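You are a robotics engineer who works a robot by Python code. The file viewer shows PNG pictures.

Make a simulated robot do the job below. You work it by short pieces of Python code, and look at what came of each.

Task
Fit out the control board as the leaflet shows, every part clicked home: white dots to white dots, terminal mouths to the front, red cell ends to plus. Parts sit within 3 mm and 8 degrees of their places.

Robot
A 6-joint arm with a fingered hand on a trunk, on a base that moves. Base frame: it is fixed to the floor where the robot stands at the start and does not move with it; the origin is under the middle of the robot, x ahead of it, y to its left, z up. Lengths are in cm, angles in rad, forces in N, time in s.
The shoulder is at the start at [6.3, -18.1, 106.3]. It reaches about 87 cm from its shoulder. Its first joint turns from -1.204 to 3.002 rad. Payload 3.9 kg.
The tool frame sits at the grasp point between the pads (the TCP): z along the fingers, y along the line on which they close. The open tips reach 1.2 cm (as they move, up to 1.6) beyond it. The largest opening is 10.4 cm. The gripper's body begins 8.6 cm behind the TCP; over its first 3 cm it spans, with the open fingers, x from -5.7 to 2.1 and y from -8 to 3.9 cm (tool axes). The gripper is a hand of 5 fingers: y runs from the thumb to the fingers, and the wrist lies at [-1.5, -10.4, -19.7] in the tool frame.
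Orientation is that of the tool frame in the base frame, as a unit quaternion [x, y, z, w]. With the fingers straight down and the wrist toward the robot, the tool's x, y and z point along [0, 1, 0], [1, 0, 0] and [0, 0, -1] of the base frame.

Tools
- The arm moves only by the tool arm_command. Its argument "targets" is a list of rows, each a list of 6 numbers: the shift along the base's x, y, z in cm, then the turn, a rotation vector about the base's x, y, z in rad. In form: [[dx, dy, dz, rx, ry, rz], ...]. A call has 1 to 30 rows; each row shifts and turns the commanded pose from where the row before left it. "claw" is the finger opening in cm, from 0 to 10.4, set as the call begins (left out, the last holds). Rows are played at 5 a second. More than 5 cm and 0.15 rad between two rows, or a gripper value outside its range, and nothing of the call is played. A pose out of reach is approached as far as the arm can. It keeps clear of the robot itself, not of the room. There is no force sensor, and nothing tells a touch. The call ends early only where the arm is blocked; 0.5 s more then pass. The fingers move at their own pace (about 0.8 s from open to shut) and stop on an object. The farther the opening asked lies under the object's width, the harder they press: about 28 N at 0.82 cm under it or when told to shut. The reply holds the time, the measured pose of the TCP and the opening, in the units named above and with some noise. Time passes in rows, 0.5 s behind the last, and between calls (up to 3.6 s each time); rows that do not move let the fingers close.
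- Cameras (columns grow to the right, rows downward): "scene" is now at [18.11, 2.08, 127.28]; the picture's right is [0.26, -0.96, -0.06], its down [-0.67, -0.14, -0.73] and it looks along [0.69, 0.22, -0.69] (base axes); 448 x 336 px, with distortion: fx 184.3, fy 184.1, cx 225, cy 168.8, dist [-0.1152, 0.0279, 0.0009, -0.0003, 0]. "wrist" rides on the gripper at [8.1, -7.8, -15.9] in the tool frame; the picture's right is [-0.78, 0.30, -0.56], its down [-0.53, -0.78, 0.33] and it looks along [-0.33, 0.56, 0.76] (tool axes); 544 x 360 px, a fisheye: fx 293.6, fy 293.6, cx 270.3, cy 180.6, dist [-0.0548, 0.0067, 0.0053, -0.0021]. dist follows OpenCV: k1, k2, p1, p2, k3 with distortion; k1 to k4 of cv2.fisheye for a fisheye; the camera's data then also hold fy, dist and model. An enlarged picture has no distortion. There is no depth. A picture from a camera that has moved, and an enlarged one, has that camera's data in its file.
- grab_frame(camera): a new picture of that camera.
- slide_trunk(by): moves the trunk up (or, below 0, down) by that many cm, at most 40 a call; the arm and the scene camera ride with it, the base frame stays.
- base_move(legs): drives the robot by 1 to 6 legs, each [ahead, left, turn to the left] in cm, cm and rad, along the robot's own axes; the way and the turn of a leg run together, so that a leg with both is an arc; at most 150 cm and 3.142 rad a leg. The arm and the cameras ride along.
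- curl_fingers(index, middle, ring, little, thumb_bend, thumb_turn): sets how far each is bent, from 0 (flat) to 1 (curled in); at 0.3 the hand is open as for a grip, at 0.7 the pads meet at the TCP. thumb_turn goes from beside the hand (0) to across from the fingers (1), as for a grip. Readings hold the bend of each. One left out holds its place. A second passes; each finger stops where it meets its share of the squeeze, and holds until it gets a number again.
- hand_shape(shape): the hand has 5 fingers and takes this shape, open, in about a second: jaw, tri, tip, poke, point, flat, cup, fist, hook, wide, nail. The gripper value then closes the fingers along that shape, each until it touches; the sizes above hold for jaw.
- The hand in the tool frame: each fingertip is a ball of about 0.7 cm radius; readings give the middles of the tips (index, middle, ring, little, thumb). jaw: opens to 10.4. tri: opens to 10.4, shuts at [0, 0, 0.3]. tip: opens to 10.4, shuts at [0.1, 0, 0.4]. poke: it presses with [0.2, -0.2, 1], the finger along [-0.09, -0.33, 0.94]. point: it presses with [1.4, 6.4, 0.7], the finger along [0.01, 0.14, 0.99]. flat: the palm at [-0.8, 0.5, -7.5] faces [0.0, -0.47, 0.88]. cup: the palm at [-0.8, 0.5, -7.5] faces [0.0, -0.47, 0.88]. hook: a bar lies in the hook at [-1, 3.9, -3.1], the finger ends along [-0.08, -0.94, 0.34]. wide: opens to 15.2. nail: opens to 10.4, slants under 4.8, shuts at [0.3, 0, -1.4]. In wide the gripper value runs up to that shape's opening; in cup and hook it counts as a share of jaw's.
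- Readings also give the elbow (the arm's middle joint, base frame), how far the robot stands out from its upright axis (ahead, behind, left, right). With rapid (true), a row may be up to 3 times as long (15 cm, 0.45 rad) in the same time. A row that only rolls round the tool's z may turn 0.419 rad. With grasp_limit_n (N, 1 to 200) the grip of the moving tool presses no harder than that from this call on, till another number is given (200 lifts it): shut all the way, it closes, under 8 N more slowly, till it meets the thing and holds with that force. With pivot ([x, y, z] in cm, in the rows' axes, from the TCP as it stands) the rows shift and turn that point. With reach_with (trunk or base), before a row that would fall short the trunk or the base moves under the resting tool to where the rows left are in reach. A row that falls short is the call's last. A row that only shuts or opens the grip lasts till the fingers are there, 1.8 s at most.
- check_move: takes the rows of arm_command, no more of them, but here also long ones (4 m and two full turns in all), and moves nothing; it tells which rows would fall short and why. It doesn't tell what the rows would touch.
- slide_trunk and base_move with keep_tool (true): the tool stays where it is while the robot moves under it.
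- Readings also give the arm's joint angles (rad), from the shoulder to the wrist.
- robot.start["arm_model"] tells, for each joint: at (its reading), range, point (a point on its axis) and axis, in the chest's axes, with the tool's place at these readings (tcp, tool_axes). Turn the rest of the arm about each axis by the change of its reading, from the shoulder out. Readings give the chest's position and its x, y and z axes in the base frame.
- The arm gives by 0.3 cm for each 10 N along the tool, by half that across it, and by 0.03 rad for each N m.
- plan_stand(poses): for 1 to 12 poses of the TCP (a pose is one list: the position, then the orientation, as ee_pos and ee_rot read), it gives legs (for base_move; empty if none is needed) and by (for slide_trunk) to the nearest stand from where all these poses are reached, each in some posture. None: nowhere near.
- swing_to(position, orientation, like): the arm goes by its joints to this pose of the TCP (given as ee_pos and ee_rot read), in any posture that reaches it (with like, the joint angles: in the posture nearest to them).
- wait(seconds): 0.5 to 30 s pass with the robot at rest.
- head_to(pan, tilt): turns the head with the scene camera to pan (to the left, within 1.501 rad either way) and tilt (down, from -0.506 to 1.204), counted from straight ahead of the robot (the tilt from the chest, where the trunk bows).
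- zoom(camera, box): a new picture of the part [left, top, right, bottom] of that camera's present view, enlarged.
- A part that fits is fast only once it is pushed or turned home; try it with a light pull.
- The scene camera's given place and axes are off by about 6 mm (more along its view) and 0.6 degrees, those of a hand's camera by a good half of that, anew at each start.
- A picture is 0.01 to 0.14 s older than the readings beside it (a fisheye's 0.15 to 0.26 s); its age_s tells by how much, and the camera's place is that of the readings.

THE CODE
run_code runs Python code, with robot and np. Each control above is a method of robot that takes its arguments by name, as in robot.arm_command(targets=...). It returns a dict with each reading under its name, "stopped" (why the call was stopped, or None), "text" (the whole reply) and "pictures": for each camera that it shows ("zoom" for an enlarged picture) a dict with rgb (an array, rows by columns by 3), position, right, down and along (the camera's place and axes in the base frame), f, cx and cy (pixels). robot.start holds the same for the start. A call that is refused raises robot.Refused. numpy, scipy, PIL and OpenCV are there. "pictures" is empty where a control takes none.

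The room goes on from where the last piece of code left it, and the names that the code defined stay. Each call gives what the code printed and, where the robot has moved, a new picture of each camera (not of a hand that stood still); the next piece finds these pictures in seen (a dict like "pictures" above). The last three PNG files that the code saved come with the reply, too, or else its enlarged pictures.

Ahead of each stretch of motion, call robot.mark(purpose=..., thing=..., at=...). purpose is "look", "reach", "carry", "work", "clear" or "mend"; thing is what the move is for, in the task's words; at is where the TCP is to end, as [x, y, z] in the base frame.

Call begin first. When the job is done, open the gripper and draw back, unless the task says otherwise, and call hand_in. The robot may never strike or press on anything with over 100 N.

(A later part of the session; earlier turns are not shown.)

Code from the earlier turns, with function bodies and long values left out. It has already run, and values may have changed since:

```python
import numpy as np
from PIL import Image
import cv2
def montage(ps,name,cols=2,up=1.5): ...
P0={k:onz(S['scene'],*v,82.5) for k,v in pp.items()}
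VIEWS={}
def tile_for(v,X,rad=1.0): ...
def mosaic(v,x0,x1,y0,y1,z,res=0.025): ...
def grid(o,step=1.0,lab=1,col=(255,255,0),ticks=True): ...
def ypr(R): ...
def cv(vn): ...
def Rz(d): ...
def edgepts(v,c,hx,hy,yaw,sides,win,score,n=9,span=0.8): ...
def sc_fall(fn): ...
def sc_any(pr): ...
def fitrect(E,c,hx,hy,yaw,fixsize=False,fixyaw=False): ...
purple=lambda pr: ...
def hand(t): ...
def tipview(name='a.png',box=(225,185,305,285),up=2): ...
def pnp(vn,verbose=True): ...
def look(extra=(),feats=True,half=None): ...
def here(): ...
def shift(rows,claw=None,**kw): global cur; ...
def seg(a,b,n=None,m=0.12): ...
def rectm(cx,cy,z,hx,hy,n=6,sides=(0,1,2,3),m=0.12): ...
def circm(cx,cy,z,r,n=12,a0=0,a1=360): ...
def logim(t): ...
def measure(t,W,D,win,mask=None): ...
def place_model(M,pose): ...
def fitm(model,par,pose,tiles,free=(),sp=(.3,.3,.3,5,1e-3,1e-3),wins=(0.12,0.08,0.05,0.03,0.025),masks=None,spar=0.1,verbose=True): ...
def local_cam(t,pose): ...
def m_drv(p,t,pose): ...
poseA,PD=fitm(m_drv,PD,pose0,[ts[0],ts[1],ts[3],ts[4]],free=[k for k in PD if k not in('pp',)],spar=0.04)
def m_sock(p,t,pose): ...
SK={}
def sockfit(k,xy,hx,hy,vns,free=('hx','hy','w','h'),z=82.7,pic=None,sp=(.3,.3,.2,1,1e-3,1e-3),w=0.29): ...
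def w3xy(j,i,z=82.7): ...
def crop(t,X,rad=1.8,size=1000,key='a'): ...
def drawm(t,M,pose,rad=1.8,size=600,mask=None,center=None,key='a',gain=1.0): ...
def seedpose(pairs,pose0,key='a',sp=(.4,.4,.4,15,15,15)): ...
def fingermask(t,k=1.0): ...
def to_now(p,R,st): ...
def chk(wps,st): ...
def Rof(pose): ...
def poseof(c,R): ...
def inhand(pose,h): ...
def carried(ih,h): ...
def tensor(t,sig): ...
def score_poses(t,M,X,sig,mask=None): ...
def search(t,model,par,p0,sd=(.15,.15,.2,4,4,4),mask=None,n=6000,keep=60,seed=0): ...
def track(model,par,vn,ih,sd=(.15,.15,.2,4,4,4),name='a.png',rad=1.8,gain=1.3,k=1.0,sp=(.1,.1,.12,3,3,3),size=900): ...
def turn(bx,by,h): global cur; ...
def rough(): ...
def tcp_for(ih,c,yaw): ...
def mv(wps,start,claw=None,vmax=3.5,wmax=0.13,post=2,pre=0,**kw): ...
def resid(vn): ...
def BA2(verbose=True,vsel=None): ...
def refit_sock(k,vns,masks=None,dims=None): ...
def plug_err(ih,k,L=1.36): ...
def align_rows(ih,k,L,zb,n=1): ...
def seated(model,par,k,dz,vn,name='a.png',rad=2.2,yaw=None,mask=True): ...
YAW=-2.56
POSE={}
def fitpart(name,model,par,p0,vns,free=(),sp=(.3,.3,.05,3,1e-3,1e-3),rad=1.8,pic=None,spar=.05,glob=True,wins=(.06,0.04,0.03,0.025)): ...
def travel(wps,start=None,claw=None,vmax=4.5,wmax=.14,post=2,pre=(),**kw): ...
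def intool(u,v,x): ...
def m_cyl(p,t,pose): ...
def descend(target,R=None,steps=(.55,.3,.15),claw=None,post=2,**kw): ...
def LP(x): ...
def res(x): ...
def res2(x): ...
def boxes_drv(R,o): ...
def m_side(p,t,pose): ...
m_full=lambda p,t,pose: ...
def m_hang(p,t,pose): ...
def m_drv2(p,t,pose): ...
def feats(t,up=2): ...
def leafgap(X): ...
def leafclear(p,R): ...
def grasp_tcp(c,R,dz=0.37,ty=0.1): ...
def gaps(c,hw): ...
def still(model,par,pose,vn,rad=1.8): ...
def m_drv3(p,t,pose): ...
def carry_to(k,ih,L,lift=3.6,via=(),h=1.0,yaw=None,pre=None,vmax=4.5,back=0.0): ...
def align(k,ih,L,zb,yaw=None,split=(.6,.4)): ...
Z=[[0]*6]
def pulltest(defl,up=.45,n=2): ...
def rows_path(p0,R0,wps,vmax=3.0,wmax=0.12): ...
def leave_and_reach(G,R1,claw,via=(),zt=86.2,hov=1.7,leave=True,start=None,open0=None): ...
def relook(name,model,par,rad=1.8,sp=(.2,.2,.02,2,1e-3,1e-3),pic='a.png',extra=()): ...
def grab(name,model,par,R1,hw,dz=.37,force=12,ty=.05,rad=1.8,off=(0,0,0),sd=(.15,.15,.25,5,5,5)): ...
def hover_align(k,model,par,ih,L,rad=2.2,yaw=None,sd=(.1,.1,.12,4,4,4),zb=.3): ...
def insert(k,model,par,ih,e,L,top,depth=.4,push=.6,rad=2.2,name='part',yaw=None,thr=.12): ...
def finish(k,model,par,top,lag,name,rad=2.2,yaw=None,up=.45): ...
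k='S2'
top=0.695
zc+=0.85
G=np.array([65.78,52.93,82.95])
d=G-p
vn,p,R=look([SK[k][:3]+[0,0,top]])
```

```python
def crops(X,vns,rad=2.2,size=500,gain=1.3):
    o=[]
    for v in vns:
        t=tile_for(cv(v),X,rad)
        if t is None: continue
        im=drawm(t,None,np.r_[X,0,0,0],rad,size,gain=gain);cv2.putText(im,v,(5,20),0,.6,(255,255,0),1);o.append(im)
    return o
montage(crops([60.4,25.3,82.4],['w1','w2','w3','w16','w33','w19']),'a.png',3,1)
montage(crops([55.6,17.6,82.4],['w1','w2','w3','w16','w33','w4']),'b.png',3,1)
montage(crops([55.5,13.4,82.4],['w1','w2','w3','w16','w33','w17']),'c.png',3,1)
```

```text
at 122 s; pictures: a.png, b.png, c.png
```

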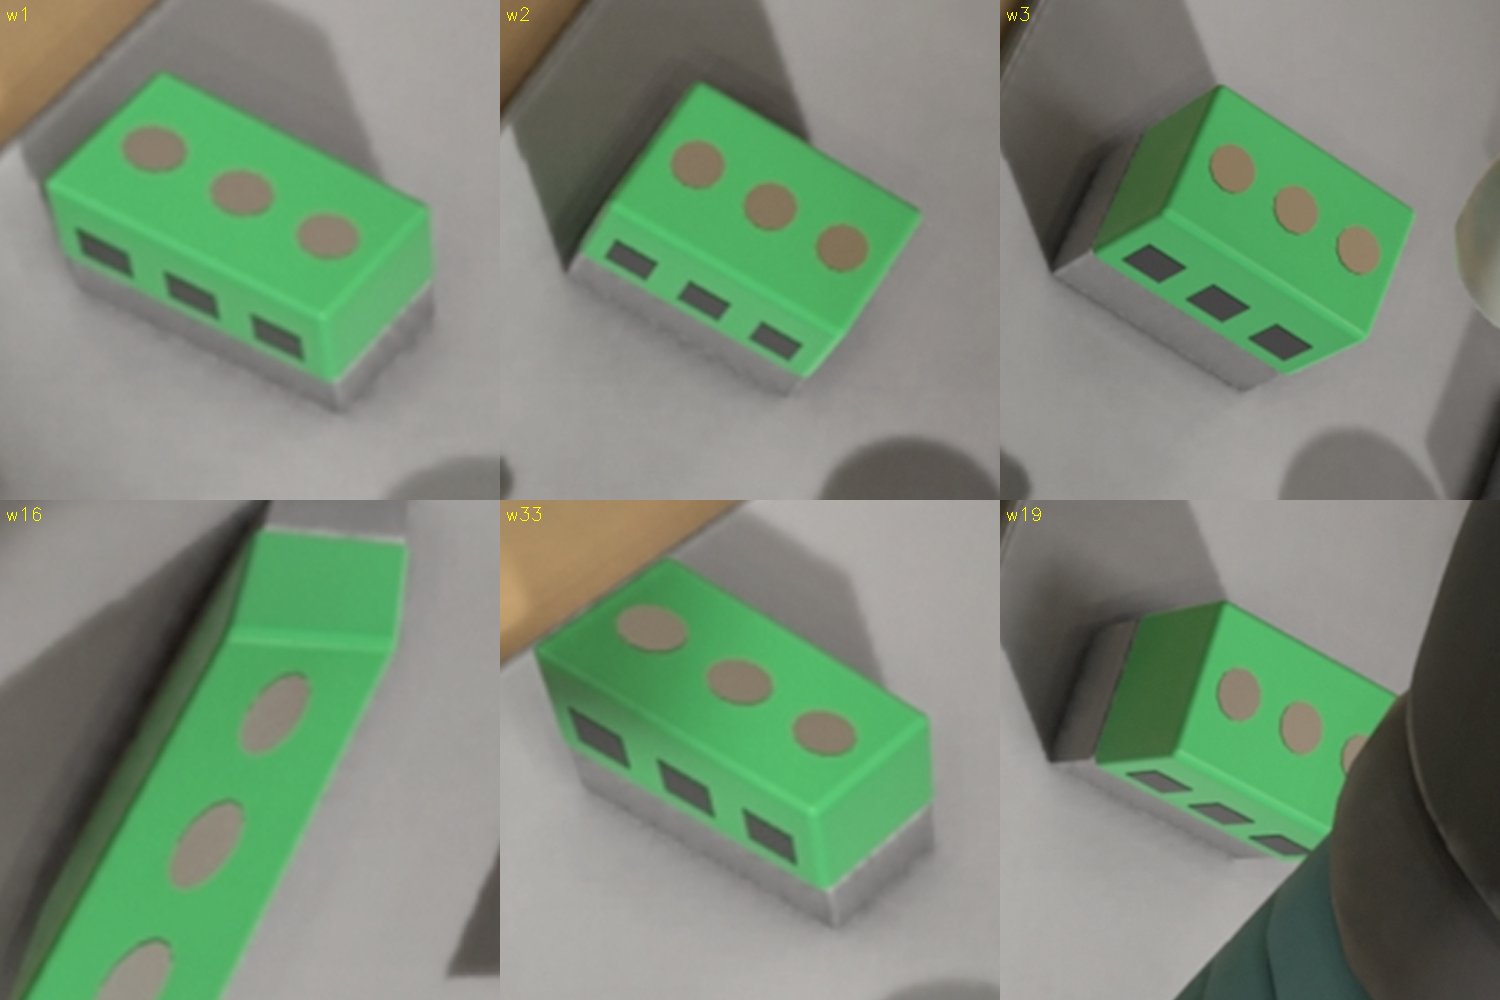

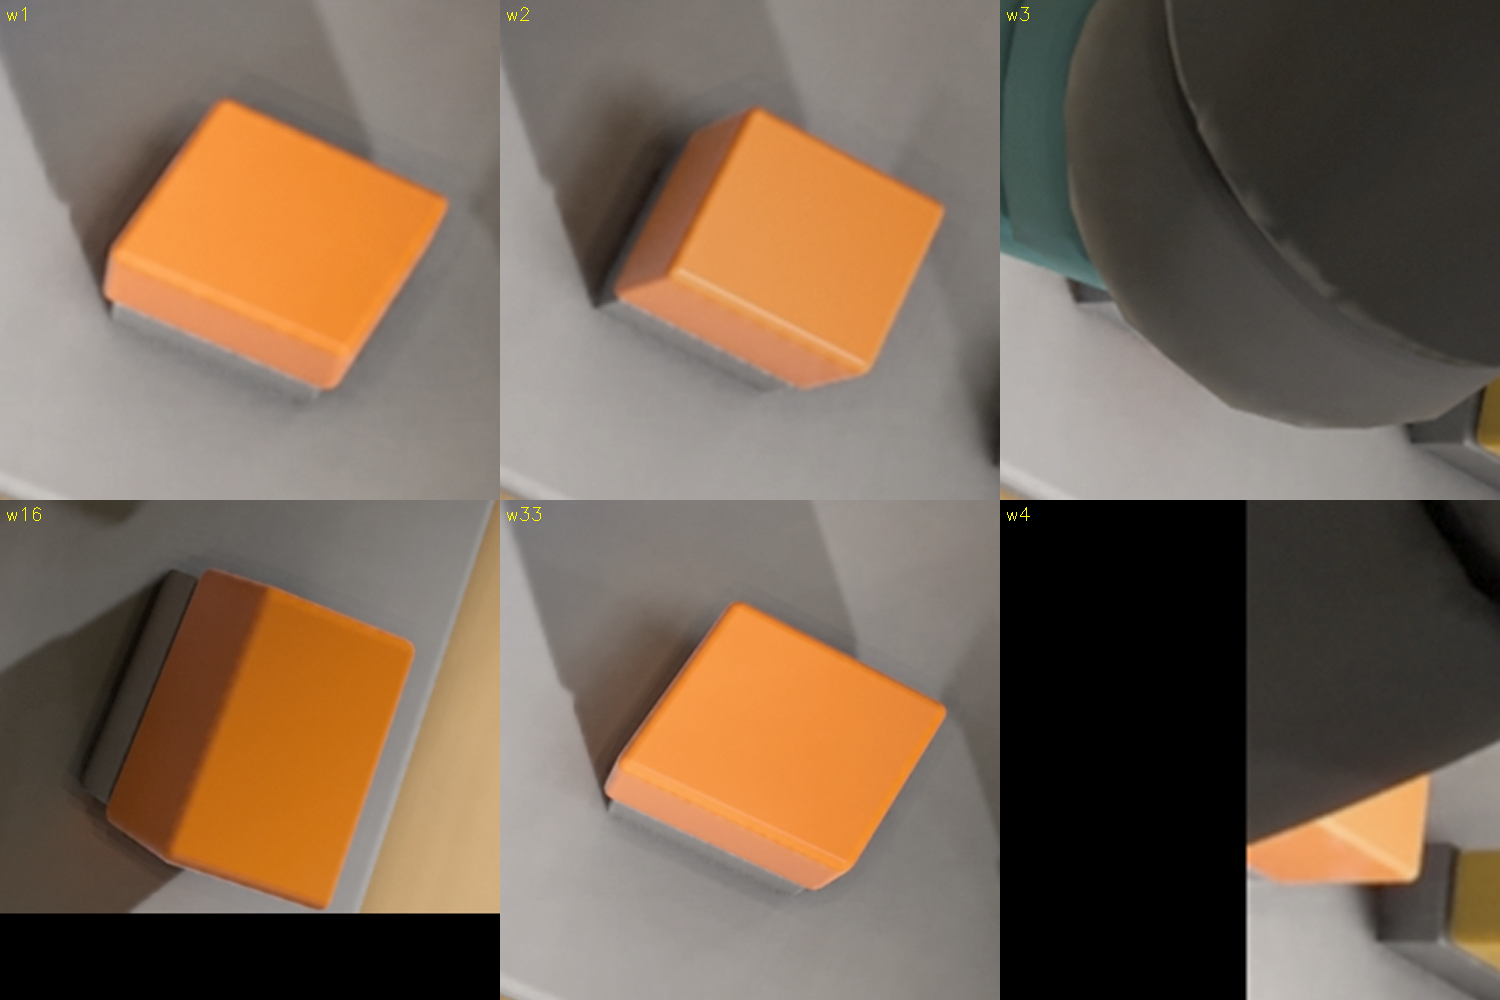

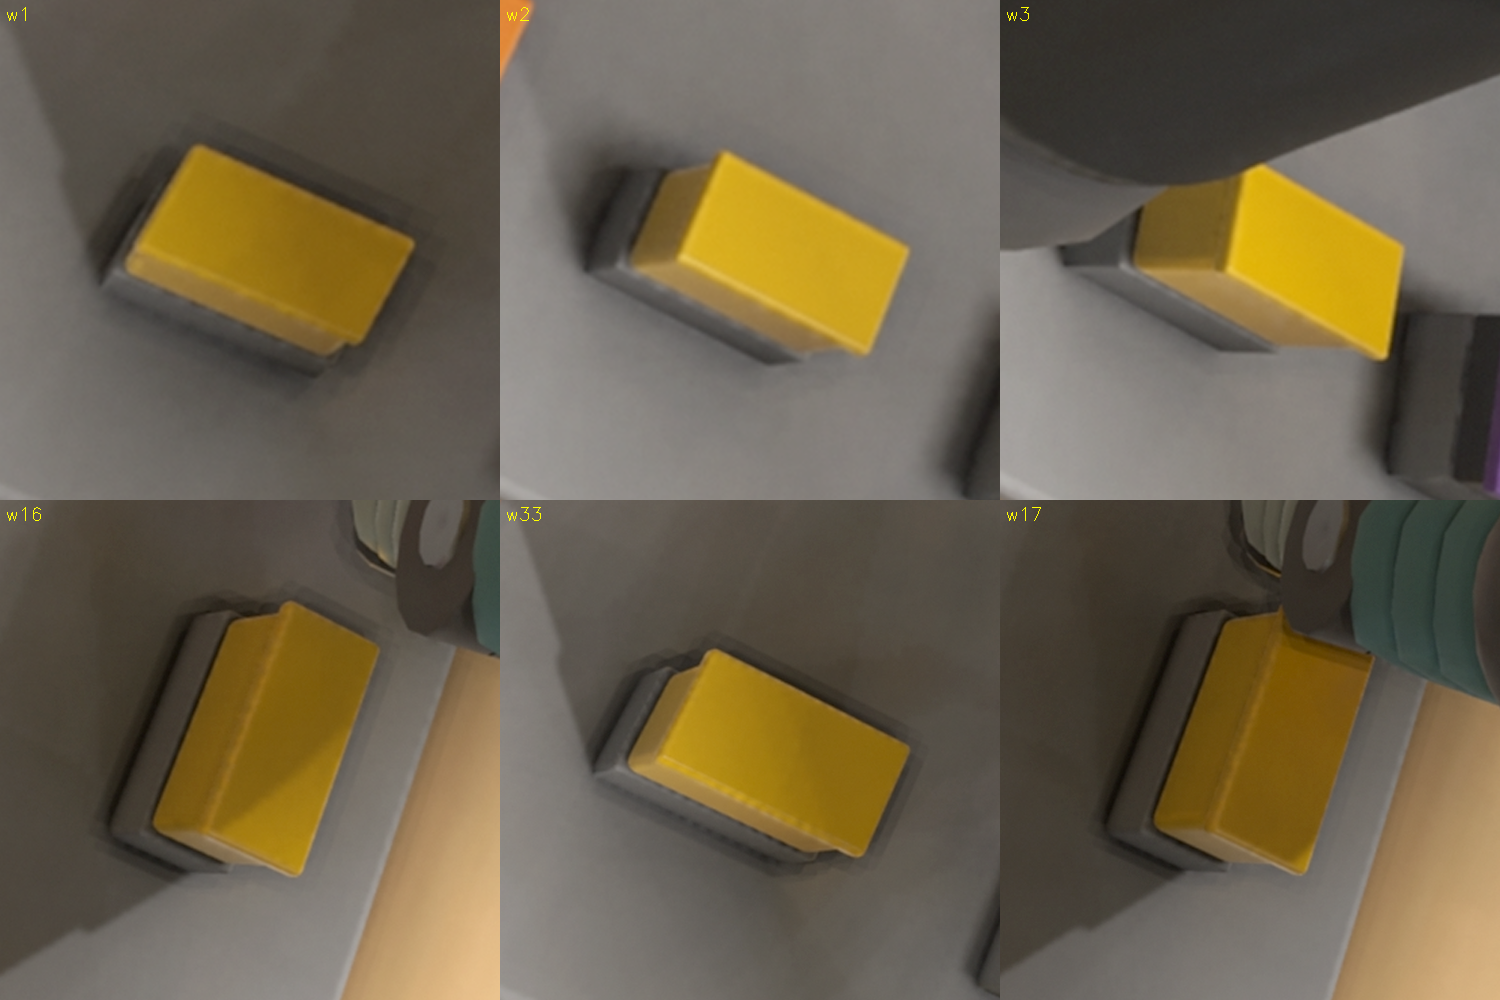

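```python
def cam_in(t,pose): return Rof(pose).T@(t['position']-np.array(pose[:3]))
def boxm(c,cx,cy,z1,z0,hx,hy,n=6,nv=3,top=True,bot=True,inner=True):
    vis=[c[0]>cx+hx,c[1]<cy-hy,c[0]<cx-hx,c[1]>cy+hy];C=[(cx+hx,cy+hy),(cx+hx,cy-hy),(cx-hx,cy-hy),(cx-hx,cy+hy)];o=[]
    if top:o+=rectm(cx,cy,z1,hx,hy,n,[s for s in range(4) if inner or not vis[s]])
    if bot:o+=rectm(cx,cy,z0,hx,hy,n,[s for s in range(4) if vis[s]])
    if nv:
        for s in range(4):
            a,b=vis[s],vis[s-1]
            if (a!=b) or (a and b and inner):o+=seg((*C[s],z1),(*C[s],z0),nv,.2)
    return o
def fixcam(t,pose,key):
    # keep the set of visible edges fixed during one fit
    k=(id(t['rgb']),key);c=cam_in(t,pose)
    if k not in CAMC or np.linalg.norm(CAMC[k]-c)>3.0: CAMC[k]=c
    return CAMC[k]
CAMC={}
def m_term(p,t,pose):
    c=fixcam(t,pose,'term');o=boxm(c,0,0,0,-p['h'],p['hx'],p['hy'],inner=False)
    for k in(-1,0,1):
        o+=circm(p['sx'],k*p['sp'],p['sz'],p['sr'],10)
        if c[0]<-3:
            y=k*p['sp'];x=-p['hx']-.01;q=[(x,y+p['mw'],p['mz']+p['mh']),(x,y-p['mw'],p['mz']+p['mh']),(x,y-p['mw'],p['mz']-p['mh']),(x,y+p['mw'],p['mz']-p['mh'])]
            for i in range(4):o+=seg(q[i],q[(i+1)%4],2,.3)
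    return o
def m_relay(p,t,pose):
    c=fixcam(t,pose,'relay');return boxm(c,0,0,0,-p['h'],p['hx'],p['hy'],n=8,nv=5,inner=False)
def m_fuse(p,t,pose):
    c=fixcam(t,pose,'fuse');o=boxm(c,0,0,0,-p['th'],p['hx'],p['hy'],n=8,nv=0,bot=False,inner=False)
    return o+boxm(c,0,0,-.55,-p['h'],p['bx'],p['by'],n=8,nv=4,top=False,inner=False)
PT=dict(hx=.66,hy=1.1,h=1.4,sx=0.,sp=.7,sz=.02,sr=.22,mw=.2,mz=-.85,mh=.22)
pz,PT=fitpart('term1',m_term,PT,np.array([60.4,25.25,83.1,YAW,0,0]),['w3','w1','w2','w33'],free=('hx','hy','h','sx','sp','sr','mw','mz','mh'),sp=(.3,.3,.2,3,1e-3,1e-3),spar=.1,rad=2.2,pic='a.png',wins=(.12,.08,.05,.03,.025))
PR=dict(hx=.82,hy=1.0,h=1.6)
pz,PR=fitpart('relay1',m_relay,PR,np.array([55.6,17.55,83.3,YAW,0,0]),['w2','w1','w16','w33'],free=('hx','hy','h'),sp=(.3,.3,.2,3,1e-3,1e-3),spar=.1,rad=2.2,pic='b.png',wins=(.12,.08,.05,.03,.025))
PF=dict(hx=.5,hy=1.0,th=.2,bx=.42,by=.93,h=1.2)
pz,PF=fitpart('fuse1',m_fuse,PF,np.array([55.5,13.35,82.9,YAW,0,0]),['w2','w1','w16','w33'],free=('hx','hy','h','bx','by'),sp=(.3,.3,.2,3,1e-3,1e-3),spar=.1,rad=2.2,pic='c.png',wins=(.12,.08,.05,.03,.025))
```

```text
term1 pose [60.494 25.369 83.039] [-2.5 -0.  -0. ] sd [0.002 0.001 0.004] [0.1 0.  0. ] {'hx': 0.676, 'hy': 1.073, 'h': 1.366, 'sx': 0.016, 'sp': 0.68, 'sr': 0.214, 'mw': 0.201, 'mz': -0.87, 'mh': 0.261} used 334/336 inl 0.92
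relay1 pose [55.654 17.427 83.184] [-2.4  0.  -0. ] sd [0.002 0.001 0.009] [0.1 0.  0. ] {'hx': 0.778, 'hy': 0.986, 'h': 1.523} used 167/168 inl 0.81
fuse1 pose [55.462 13.285 82.799] [-2.5  0.   0. ] sd [0.002 0.003 0.015] [0.1 0.  0. ] {'hx': 0.527, 'hy': 1.033, 'h': 1.133, 'bx': 0.43, 'by': 0.927} used 159/160 inl 0.82
at 122 s; pictures: a.png, b.png, c.png
```

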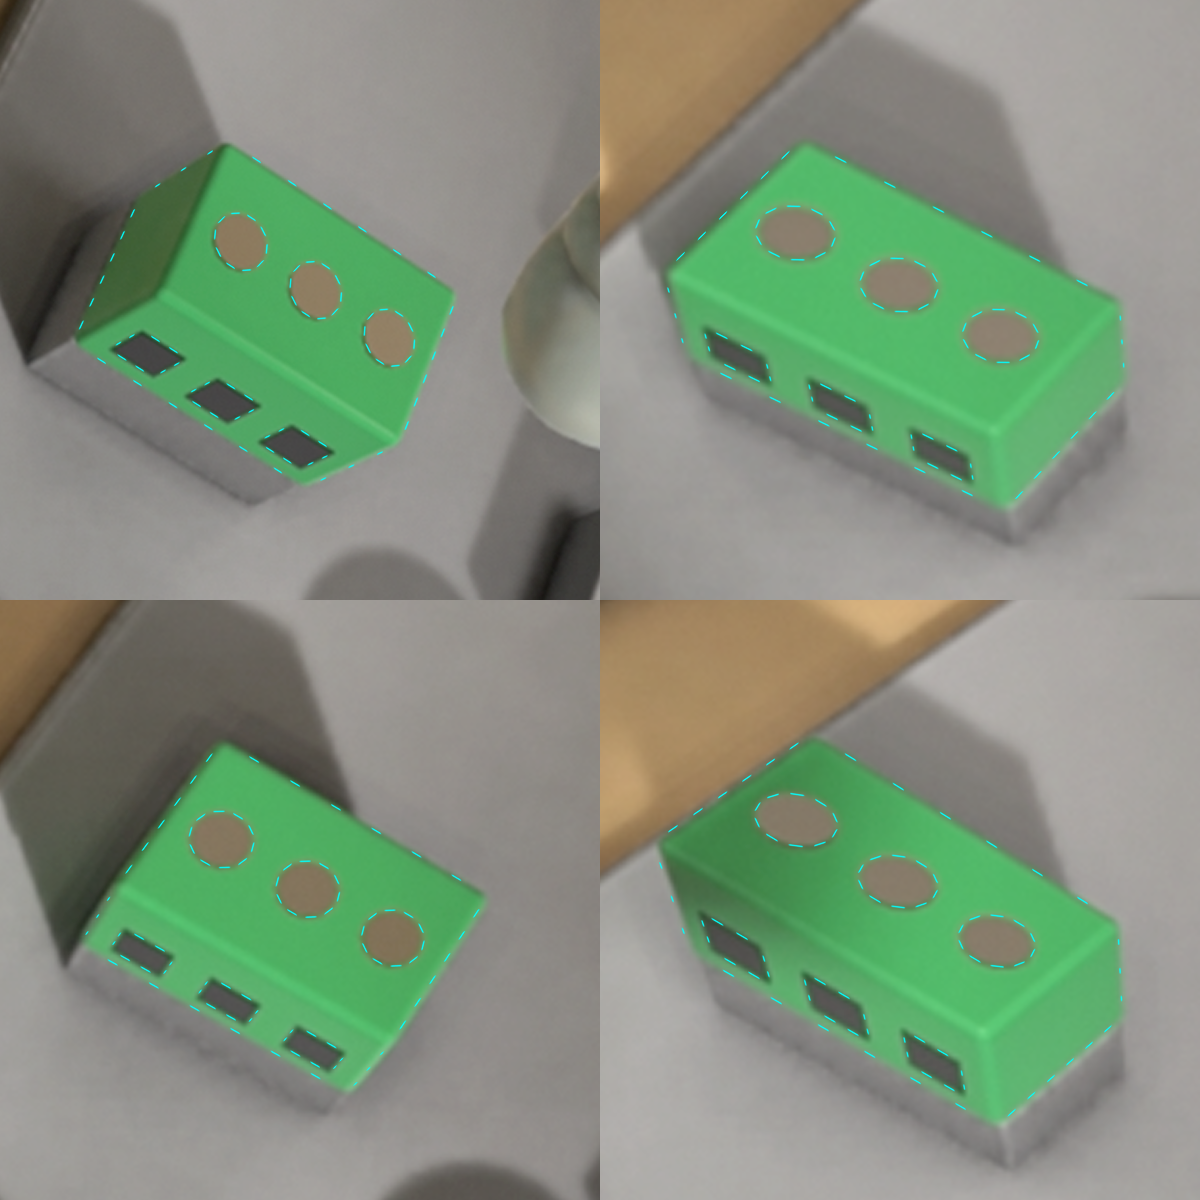

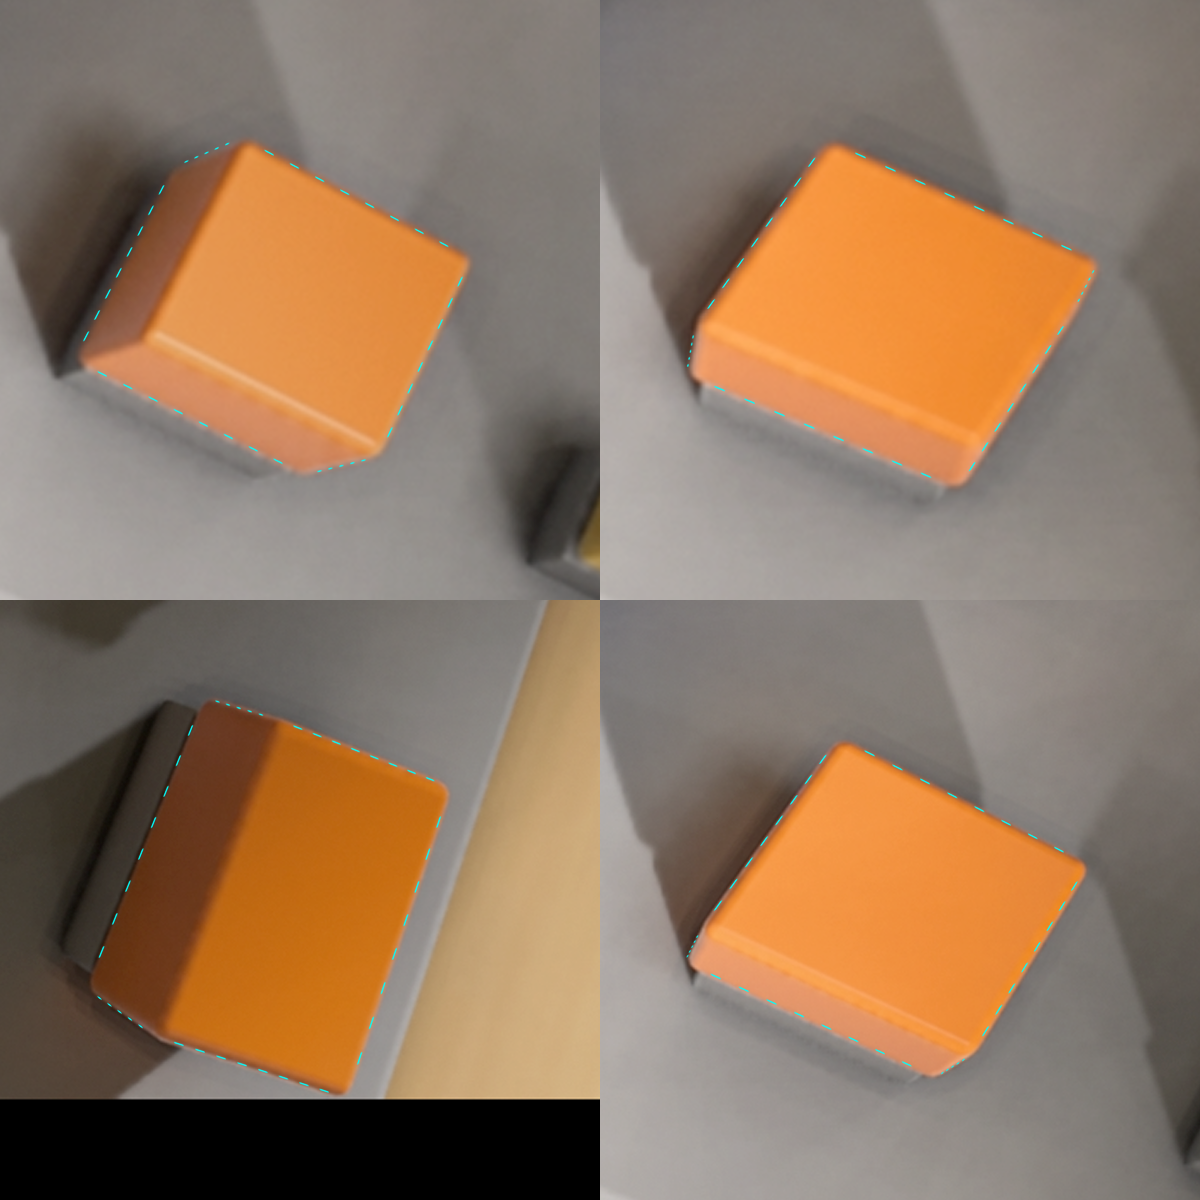

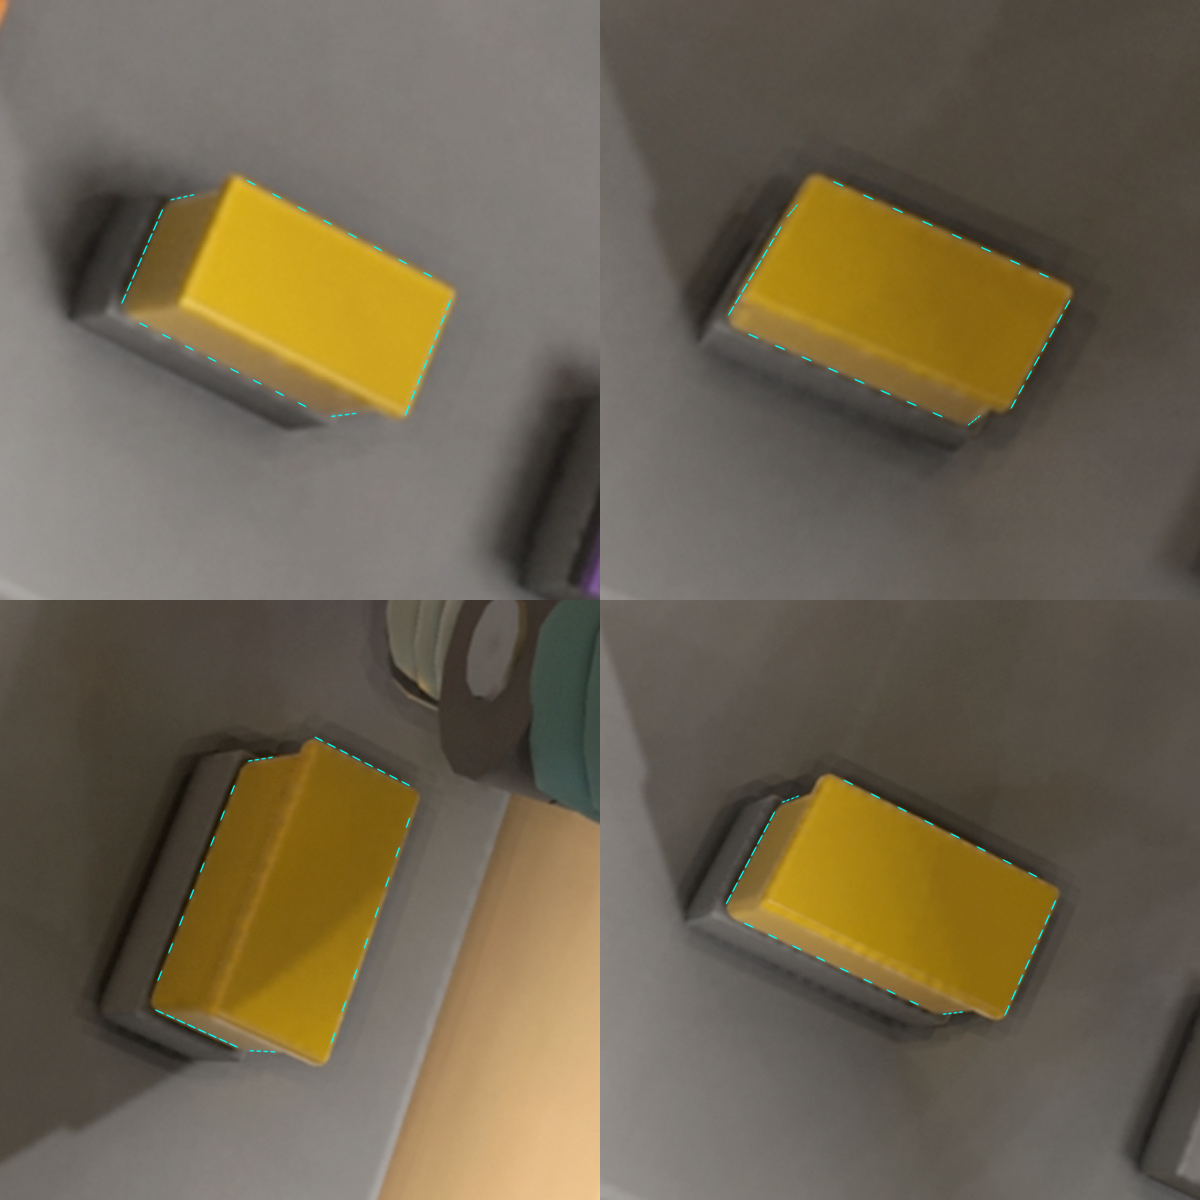

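```python
for nm,md,pr,p0 in (('term2',m_term,PT,[68.5,5.8,83.04]),('relay2',m_relay,PR,[64.5,14.4,83.18]),('fuse2',m_fuse,PF,[59.6,5.1,82.8])):
    p0=np.r_[p0,YAW,0,0];t=tile_for(cv('w1'),p0[:3],2);p0,sc=search(t,md,pr,p0,(.25,.25,.01,1,.01,.01),n=4000)
    pz,_=fitpart(nm,md,pr,p0,['w1','w2','w16'],sp=(.3,.3,.03,3,1e-3,1e-3),rad=2.2,glob=False)
montage(crops([64.3,9.55,82.2],['w1','w2','w16','w33','w34','w17'],1.9),'a.png',3,1)
montage(crops([63.1,19.3,82.2],['w1','w2','w16','w33','w3','w19'],3.0),'b.png',3,1)
montage(crops([68.7,11.75,82.2],['w1','w2','w16','w33','w17','w34'],3.0),'c.png',3,1)
```

```text
term2 pose [68.617  5.817 83.072] [-2.4 -0.   0. ] sd [0.003 0.003 0.007] [0.1 0.  0. ] {} used 223/252 inl 0.92
relay2 pose [64.524 14.354 83.198] [-3. -0. -0.] sd [0.002 0.002 0.008] [0.1 0.  0. ] {} used 125/126 inl 0.90
fuse2 pose [59.596  4.921 82.815] [-2.8  0.   0. ] sd [0.002 0.004 0.007] [0.2 0.  0. ] {} used 96/120 inl 0.70
at 122 s; pictures: a.png, b.png, c.png
```

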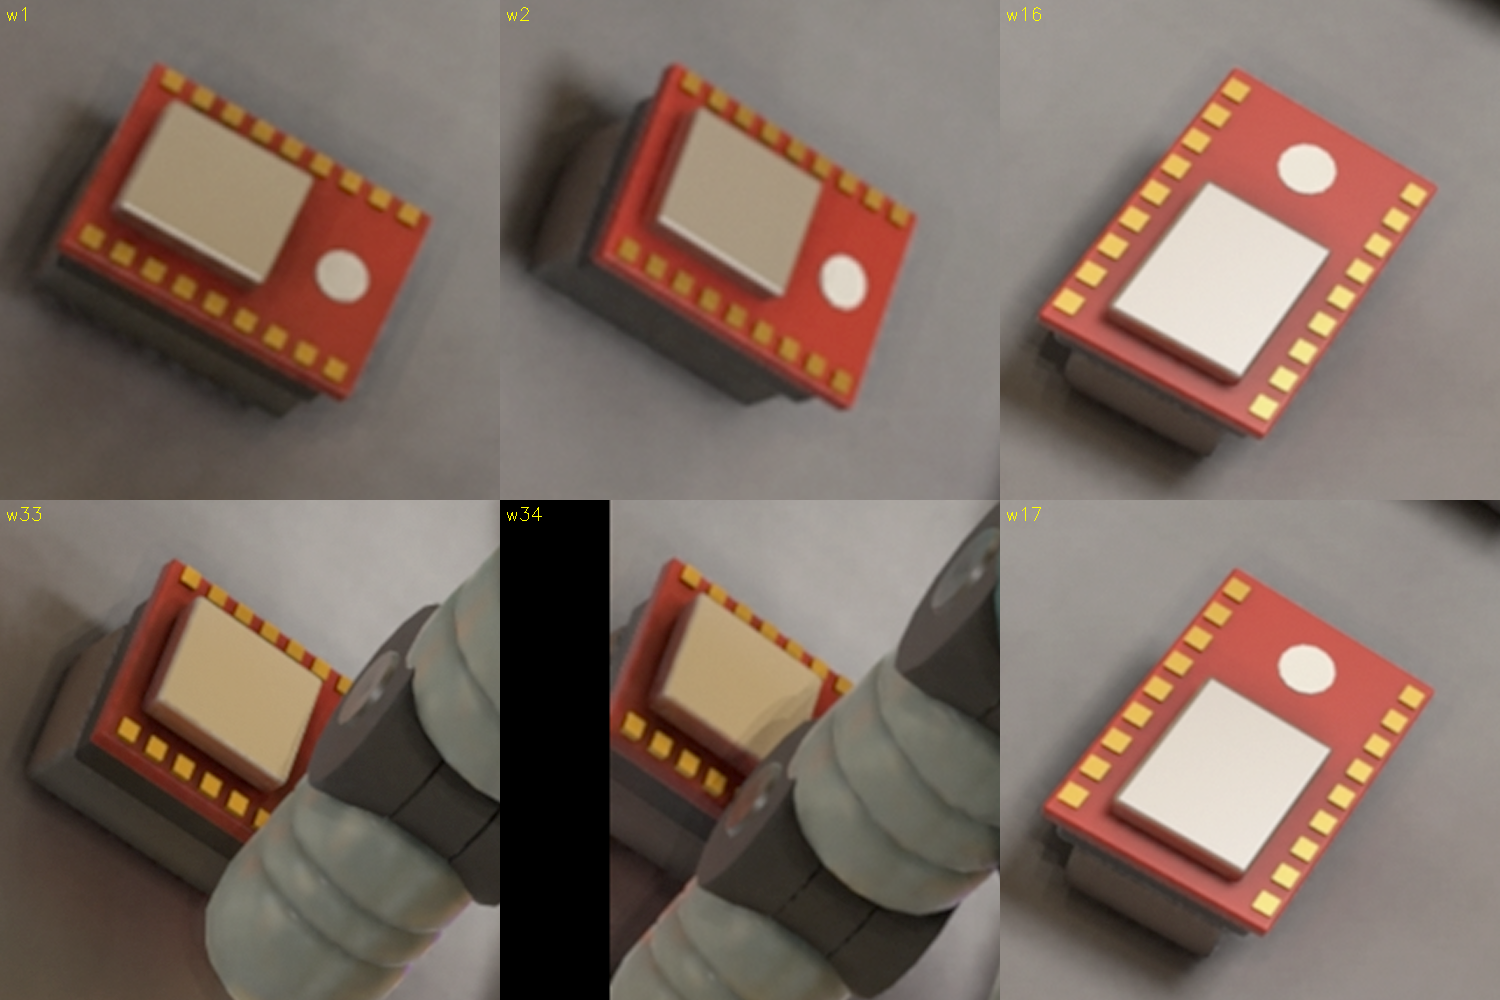

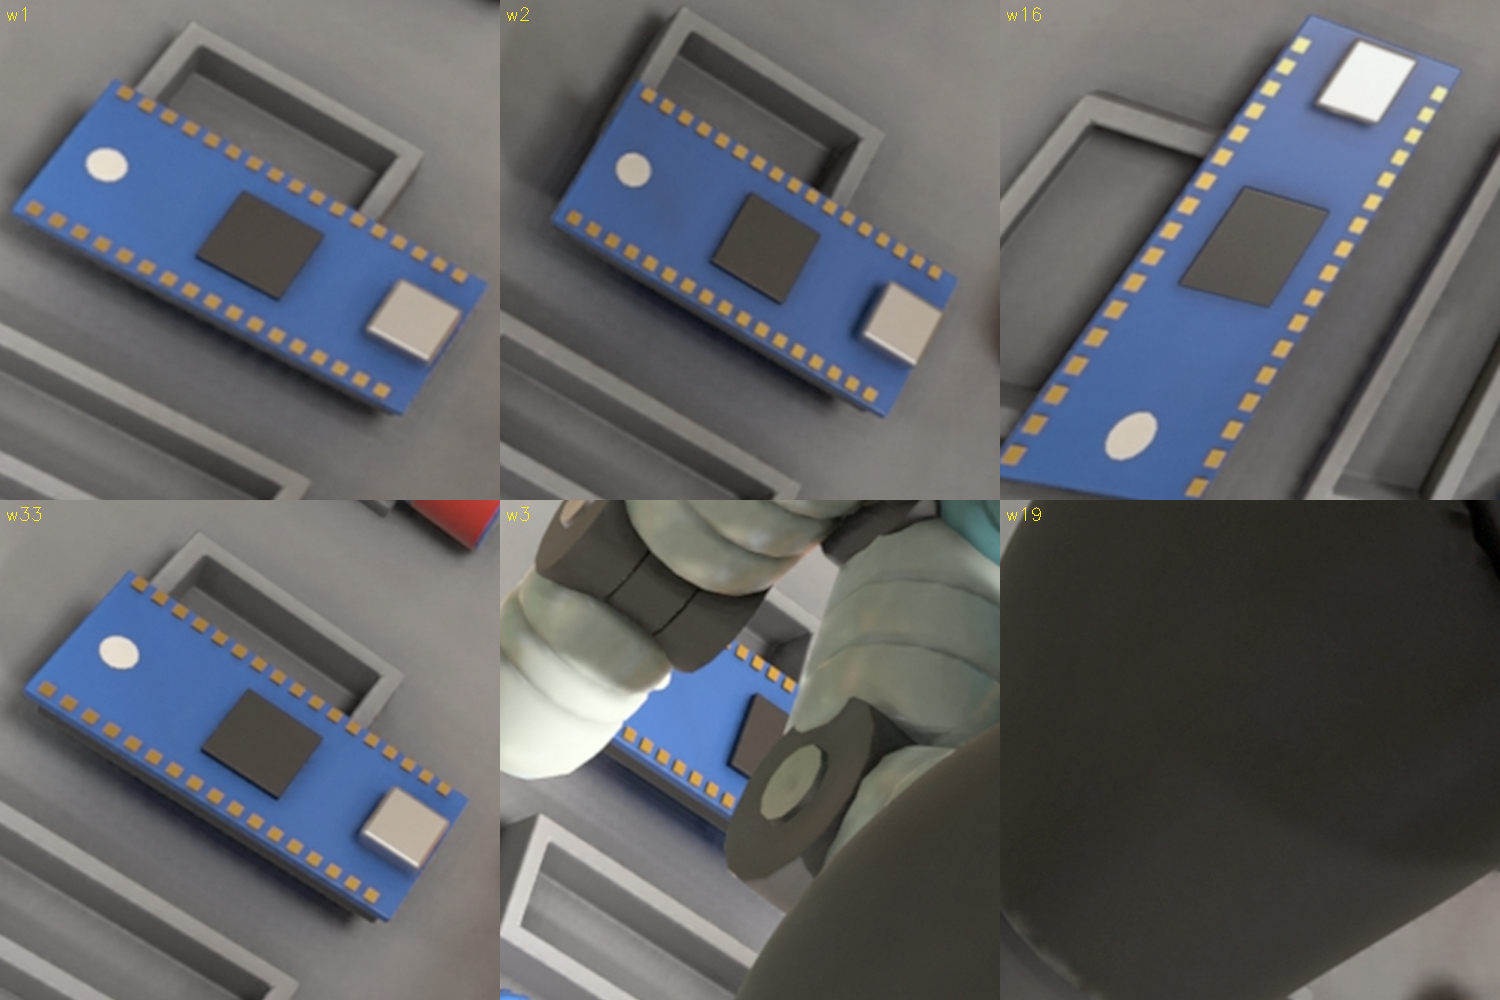

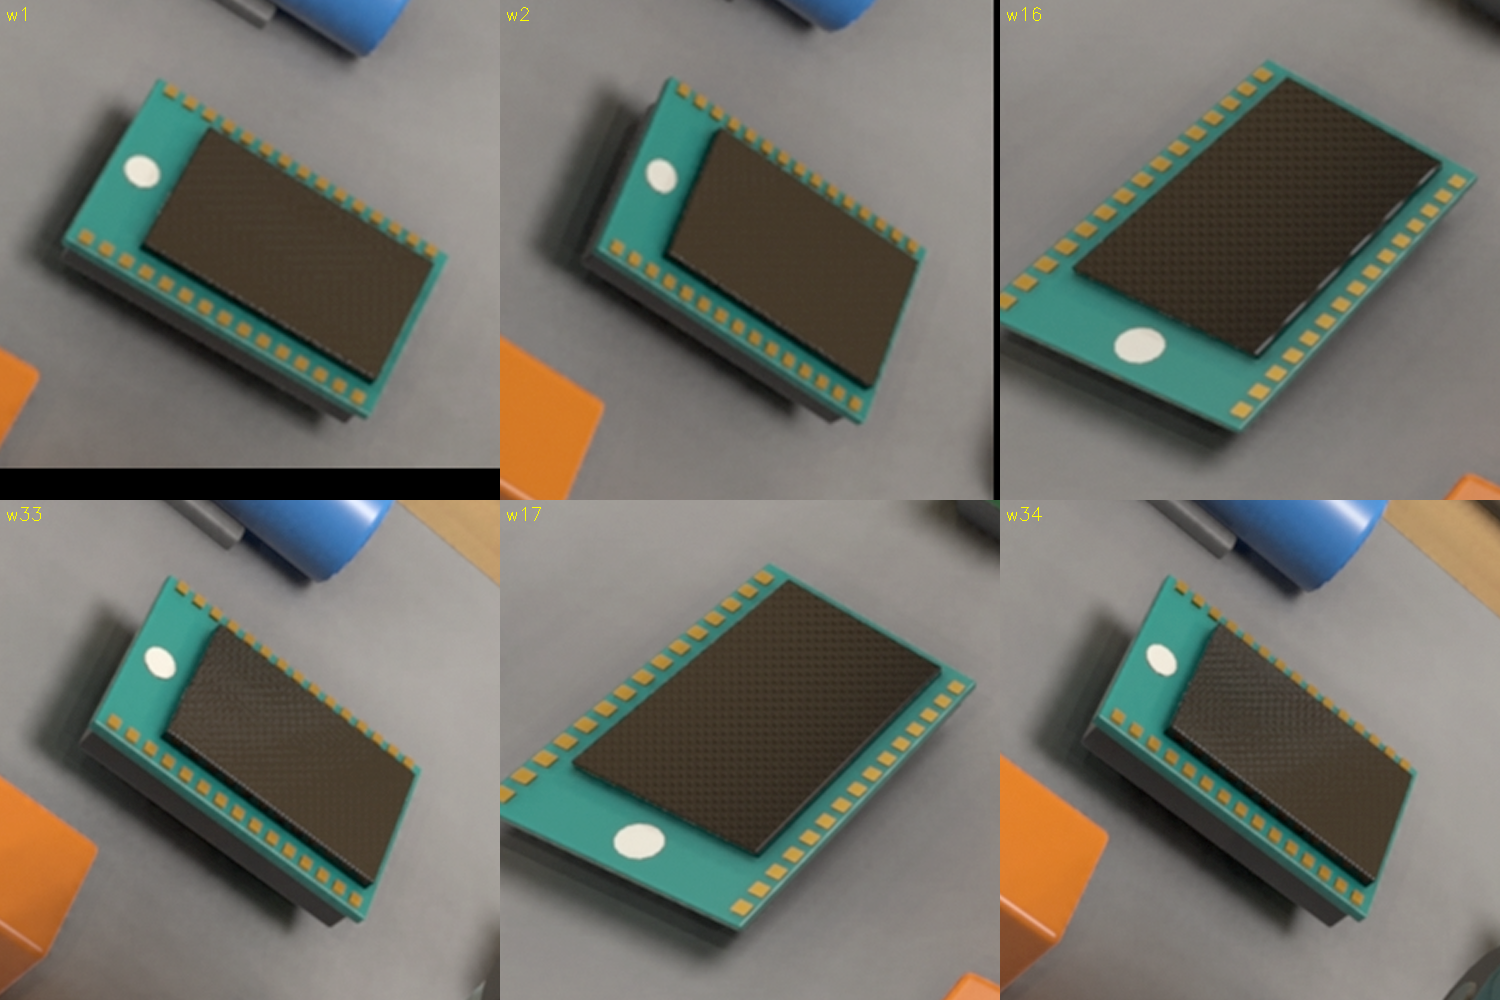

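```python
def m_pcb(p,t,pose):
    c=fixcam(t,pose,'pcb');o=boxm(c,0,0,0,-p['th'],p['hx'],p['hy'],n=8,nv=0,inner=False)+circm(0,p['dy'],p['dz'],.2,12)
    for s in(-1,1):
        for k in range(int(p['n'])): o+=rectm(s*p['px'],p['p0']-k*p['pp'],p['pz'],p['ps'],p['ps'],1)
    o+=boxm(c,0,p['cy'],p['cz'],0,p['cx'],p['ch'],n=5,nv=0,bot=p['cb']>0,inner=p['cb']<=0)
    if 'uy' in p:o+=boxm(c,0,p['uy'],p['uz'],0,p['ux'],p['uh'],n=4,nv=0,bot=False)
    return o
base=dict(th=.16,dz=.036,pp=.254,pz=.057,ps=.068)
PRA=dict(base,hx=.87,hy=1.19,dy=.75,n=9,px=.76,p0=1.02,cy=-.36,cz=.2,cx=.52,ch=.58,cb=0)
PPR=dict(base,hx=1.02,hy=2.27,dy=1.8,n=17,px=.9,p0=2.1,cy=0.,cz=.1,cx=.5,ch=.5,cb=1,uy=-1.83,uz=.3,ux=.38,uh=.38)
PDI=dict(base,hx=1.27,hy=2.0,dy=1.55,n=15,px=1.17,p0=1.8,cy=-.38,cz=.15,cx=.94,ch=1.53,cb=1)
fr=('hx','hy','dy','px','p0','cy','cz','cx','ch')
pz,PRA=fitpart('radio',m_pcb,PRA,np.array([64.3,9.65,82.3,YAW+180,0,0]),['w16','w1','w2','w17'],free=fr,sp=(.3,.3,.1,3,1e-3,1e-3),spar=.1,rad=1.9,pic='a.png',wins=(.08,.06,.04,.03,.025))
pz,PPR=fitpart('proc',m_pcb,PPR,np.array([63.08,19.2,82.3,YAW,0,0]),['w33','w1','w2','w16'],free=fr+('uy','uz','ux','uh'),sp=(.3,.3,.1,3,1e-3,1e-3),spar=.1,rad=2.9,pic='b.png',wins=(.08,.06,.04,.03,.025))
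pz,PDI=fitpart('disp',m_pcb,PDI,np.array([68.68,11.7,82.3,YAW,0,0]),['w16','w1','w2','w33'],free=fr,sp=(.3,.3,.1,3,1e-3,1e-3),spar=.1,rad=2.9,pic='c.png',wins=(.08,.06,.04,.03,.025))
```

```text
radio pose [64.297  9.669 82.348] [177.5   0.    0. ] sd [0.001 0.002 0.004] [0.1 0.  0. ] {'hx': 0.848, 'hy': 1.194, 'dy': 0.756, 'px': 0.73, 'p0': 1.012, 'cy': -0.382, 'cz': 0.222, 'cx': 0.483, 'ch': 0.586} used 538/544 inl 0.91
proc pose [63.085 19.2   82.209] [-2.4 -0.   0. ] sd [0.002 0.002 0.004] [0. 0. 0.] {'hx': 1.034, 'hy': 2.298, 'dy': 1.802, 'px': 0.917, 'p0': 2.101, 'cy': 0.004, 'cz': 0.124, 'cx': 0.515, 'ch': 0.502, 'uy': -1.847, 'uz': 0.279, 'ux': 0.404, 'uh': 0.377} used 841/864 inl 0.80
disp pose [68.691 11.668 82.251] [-2.2  0.  -0. ] sd [0.002 0.003 0.004] [0. 0. 0.] {'hx': 1.285, 'hy': 1.974, 'dy': 1.602, 'px': 1.17, 'p0': 1.774, 'cy': -0.346, 'cz': 0.218, 'cx': 0.929, 'ch': 1.511} used 708/736 inl 0.89
at 122 s; pictures: a.png, b.png, c.png
```

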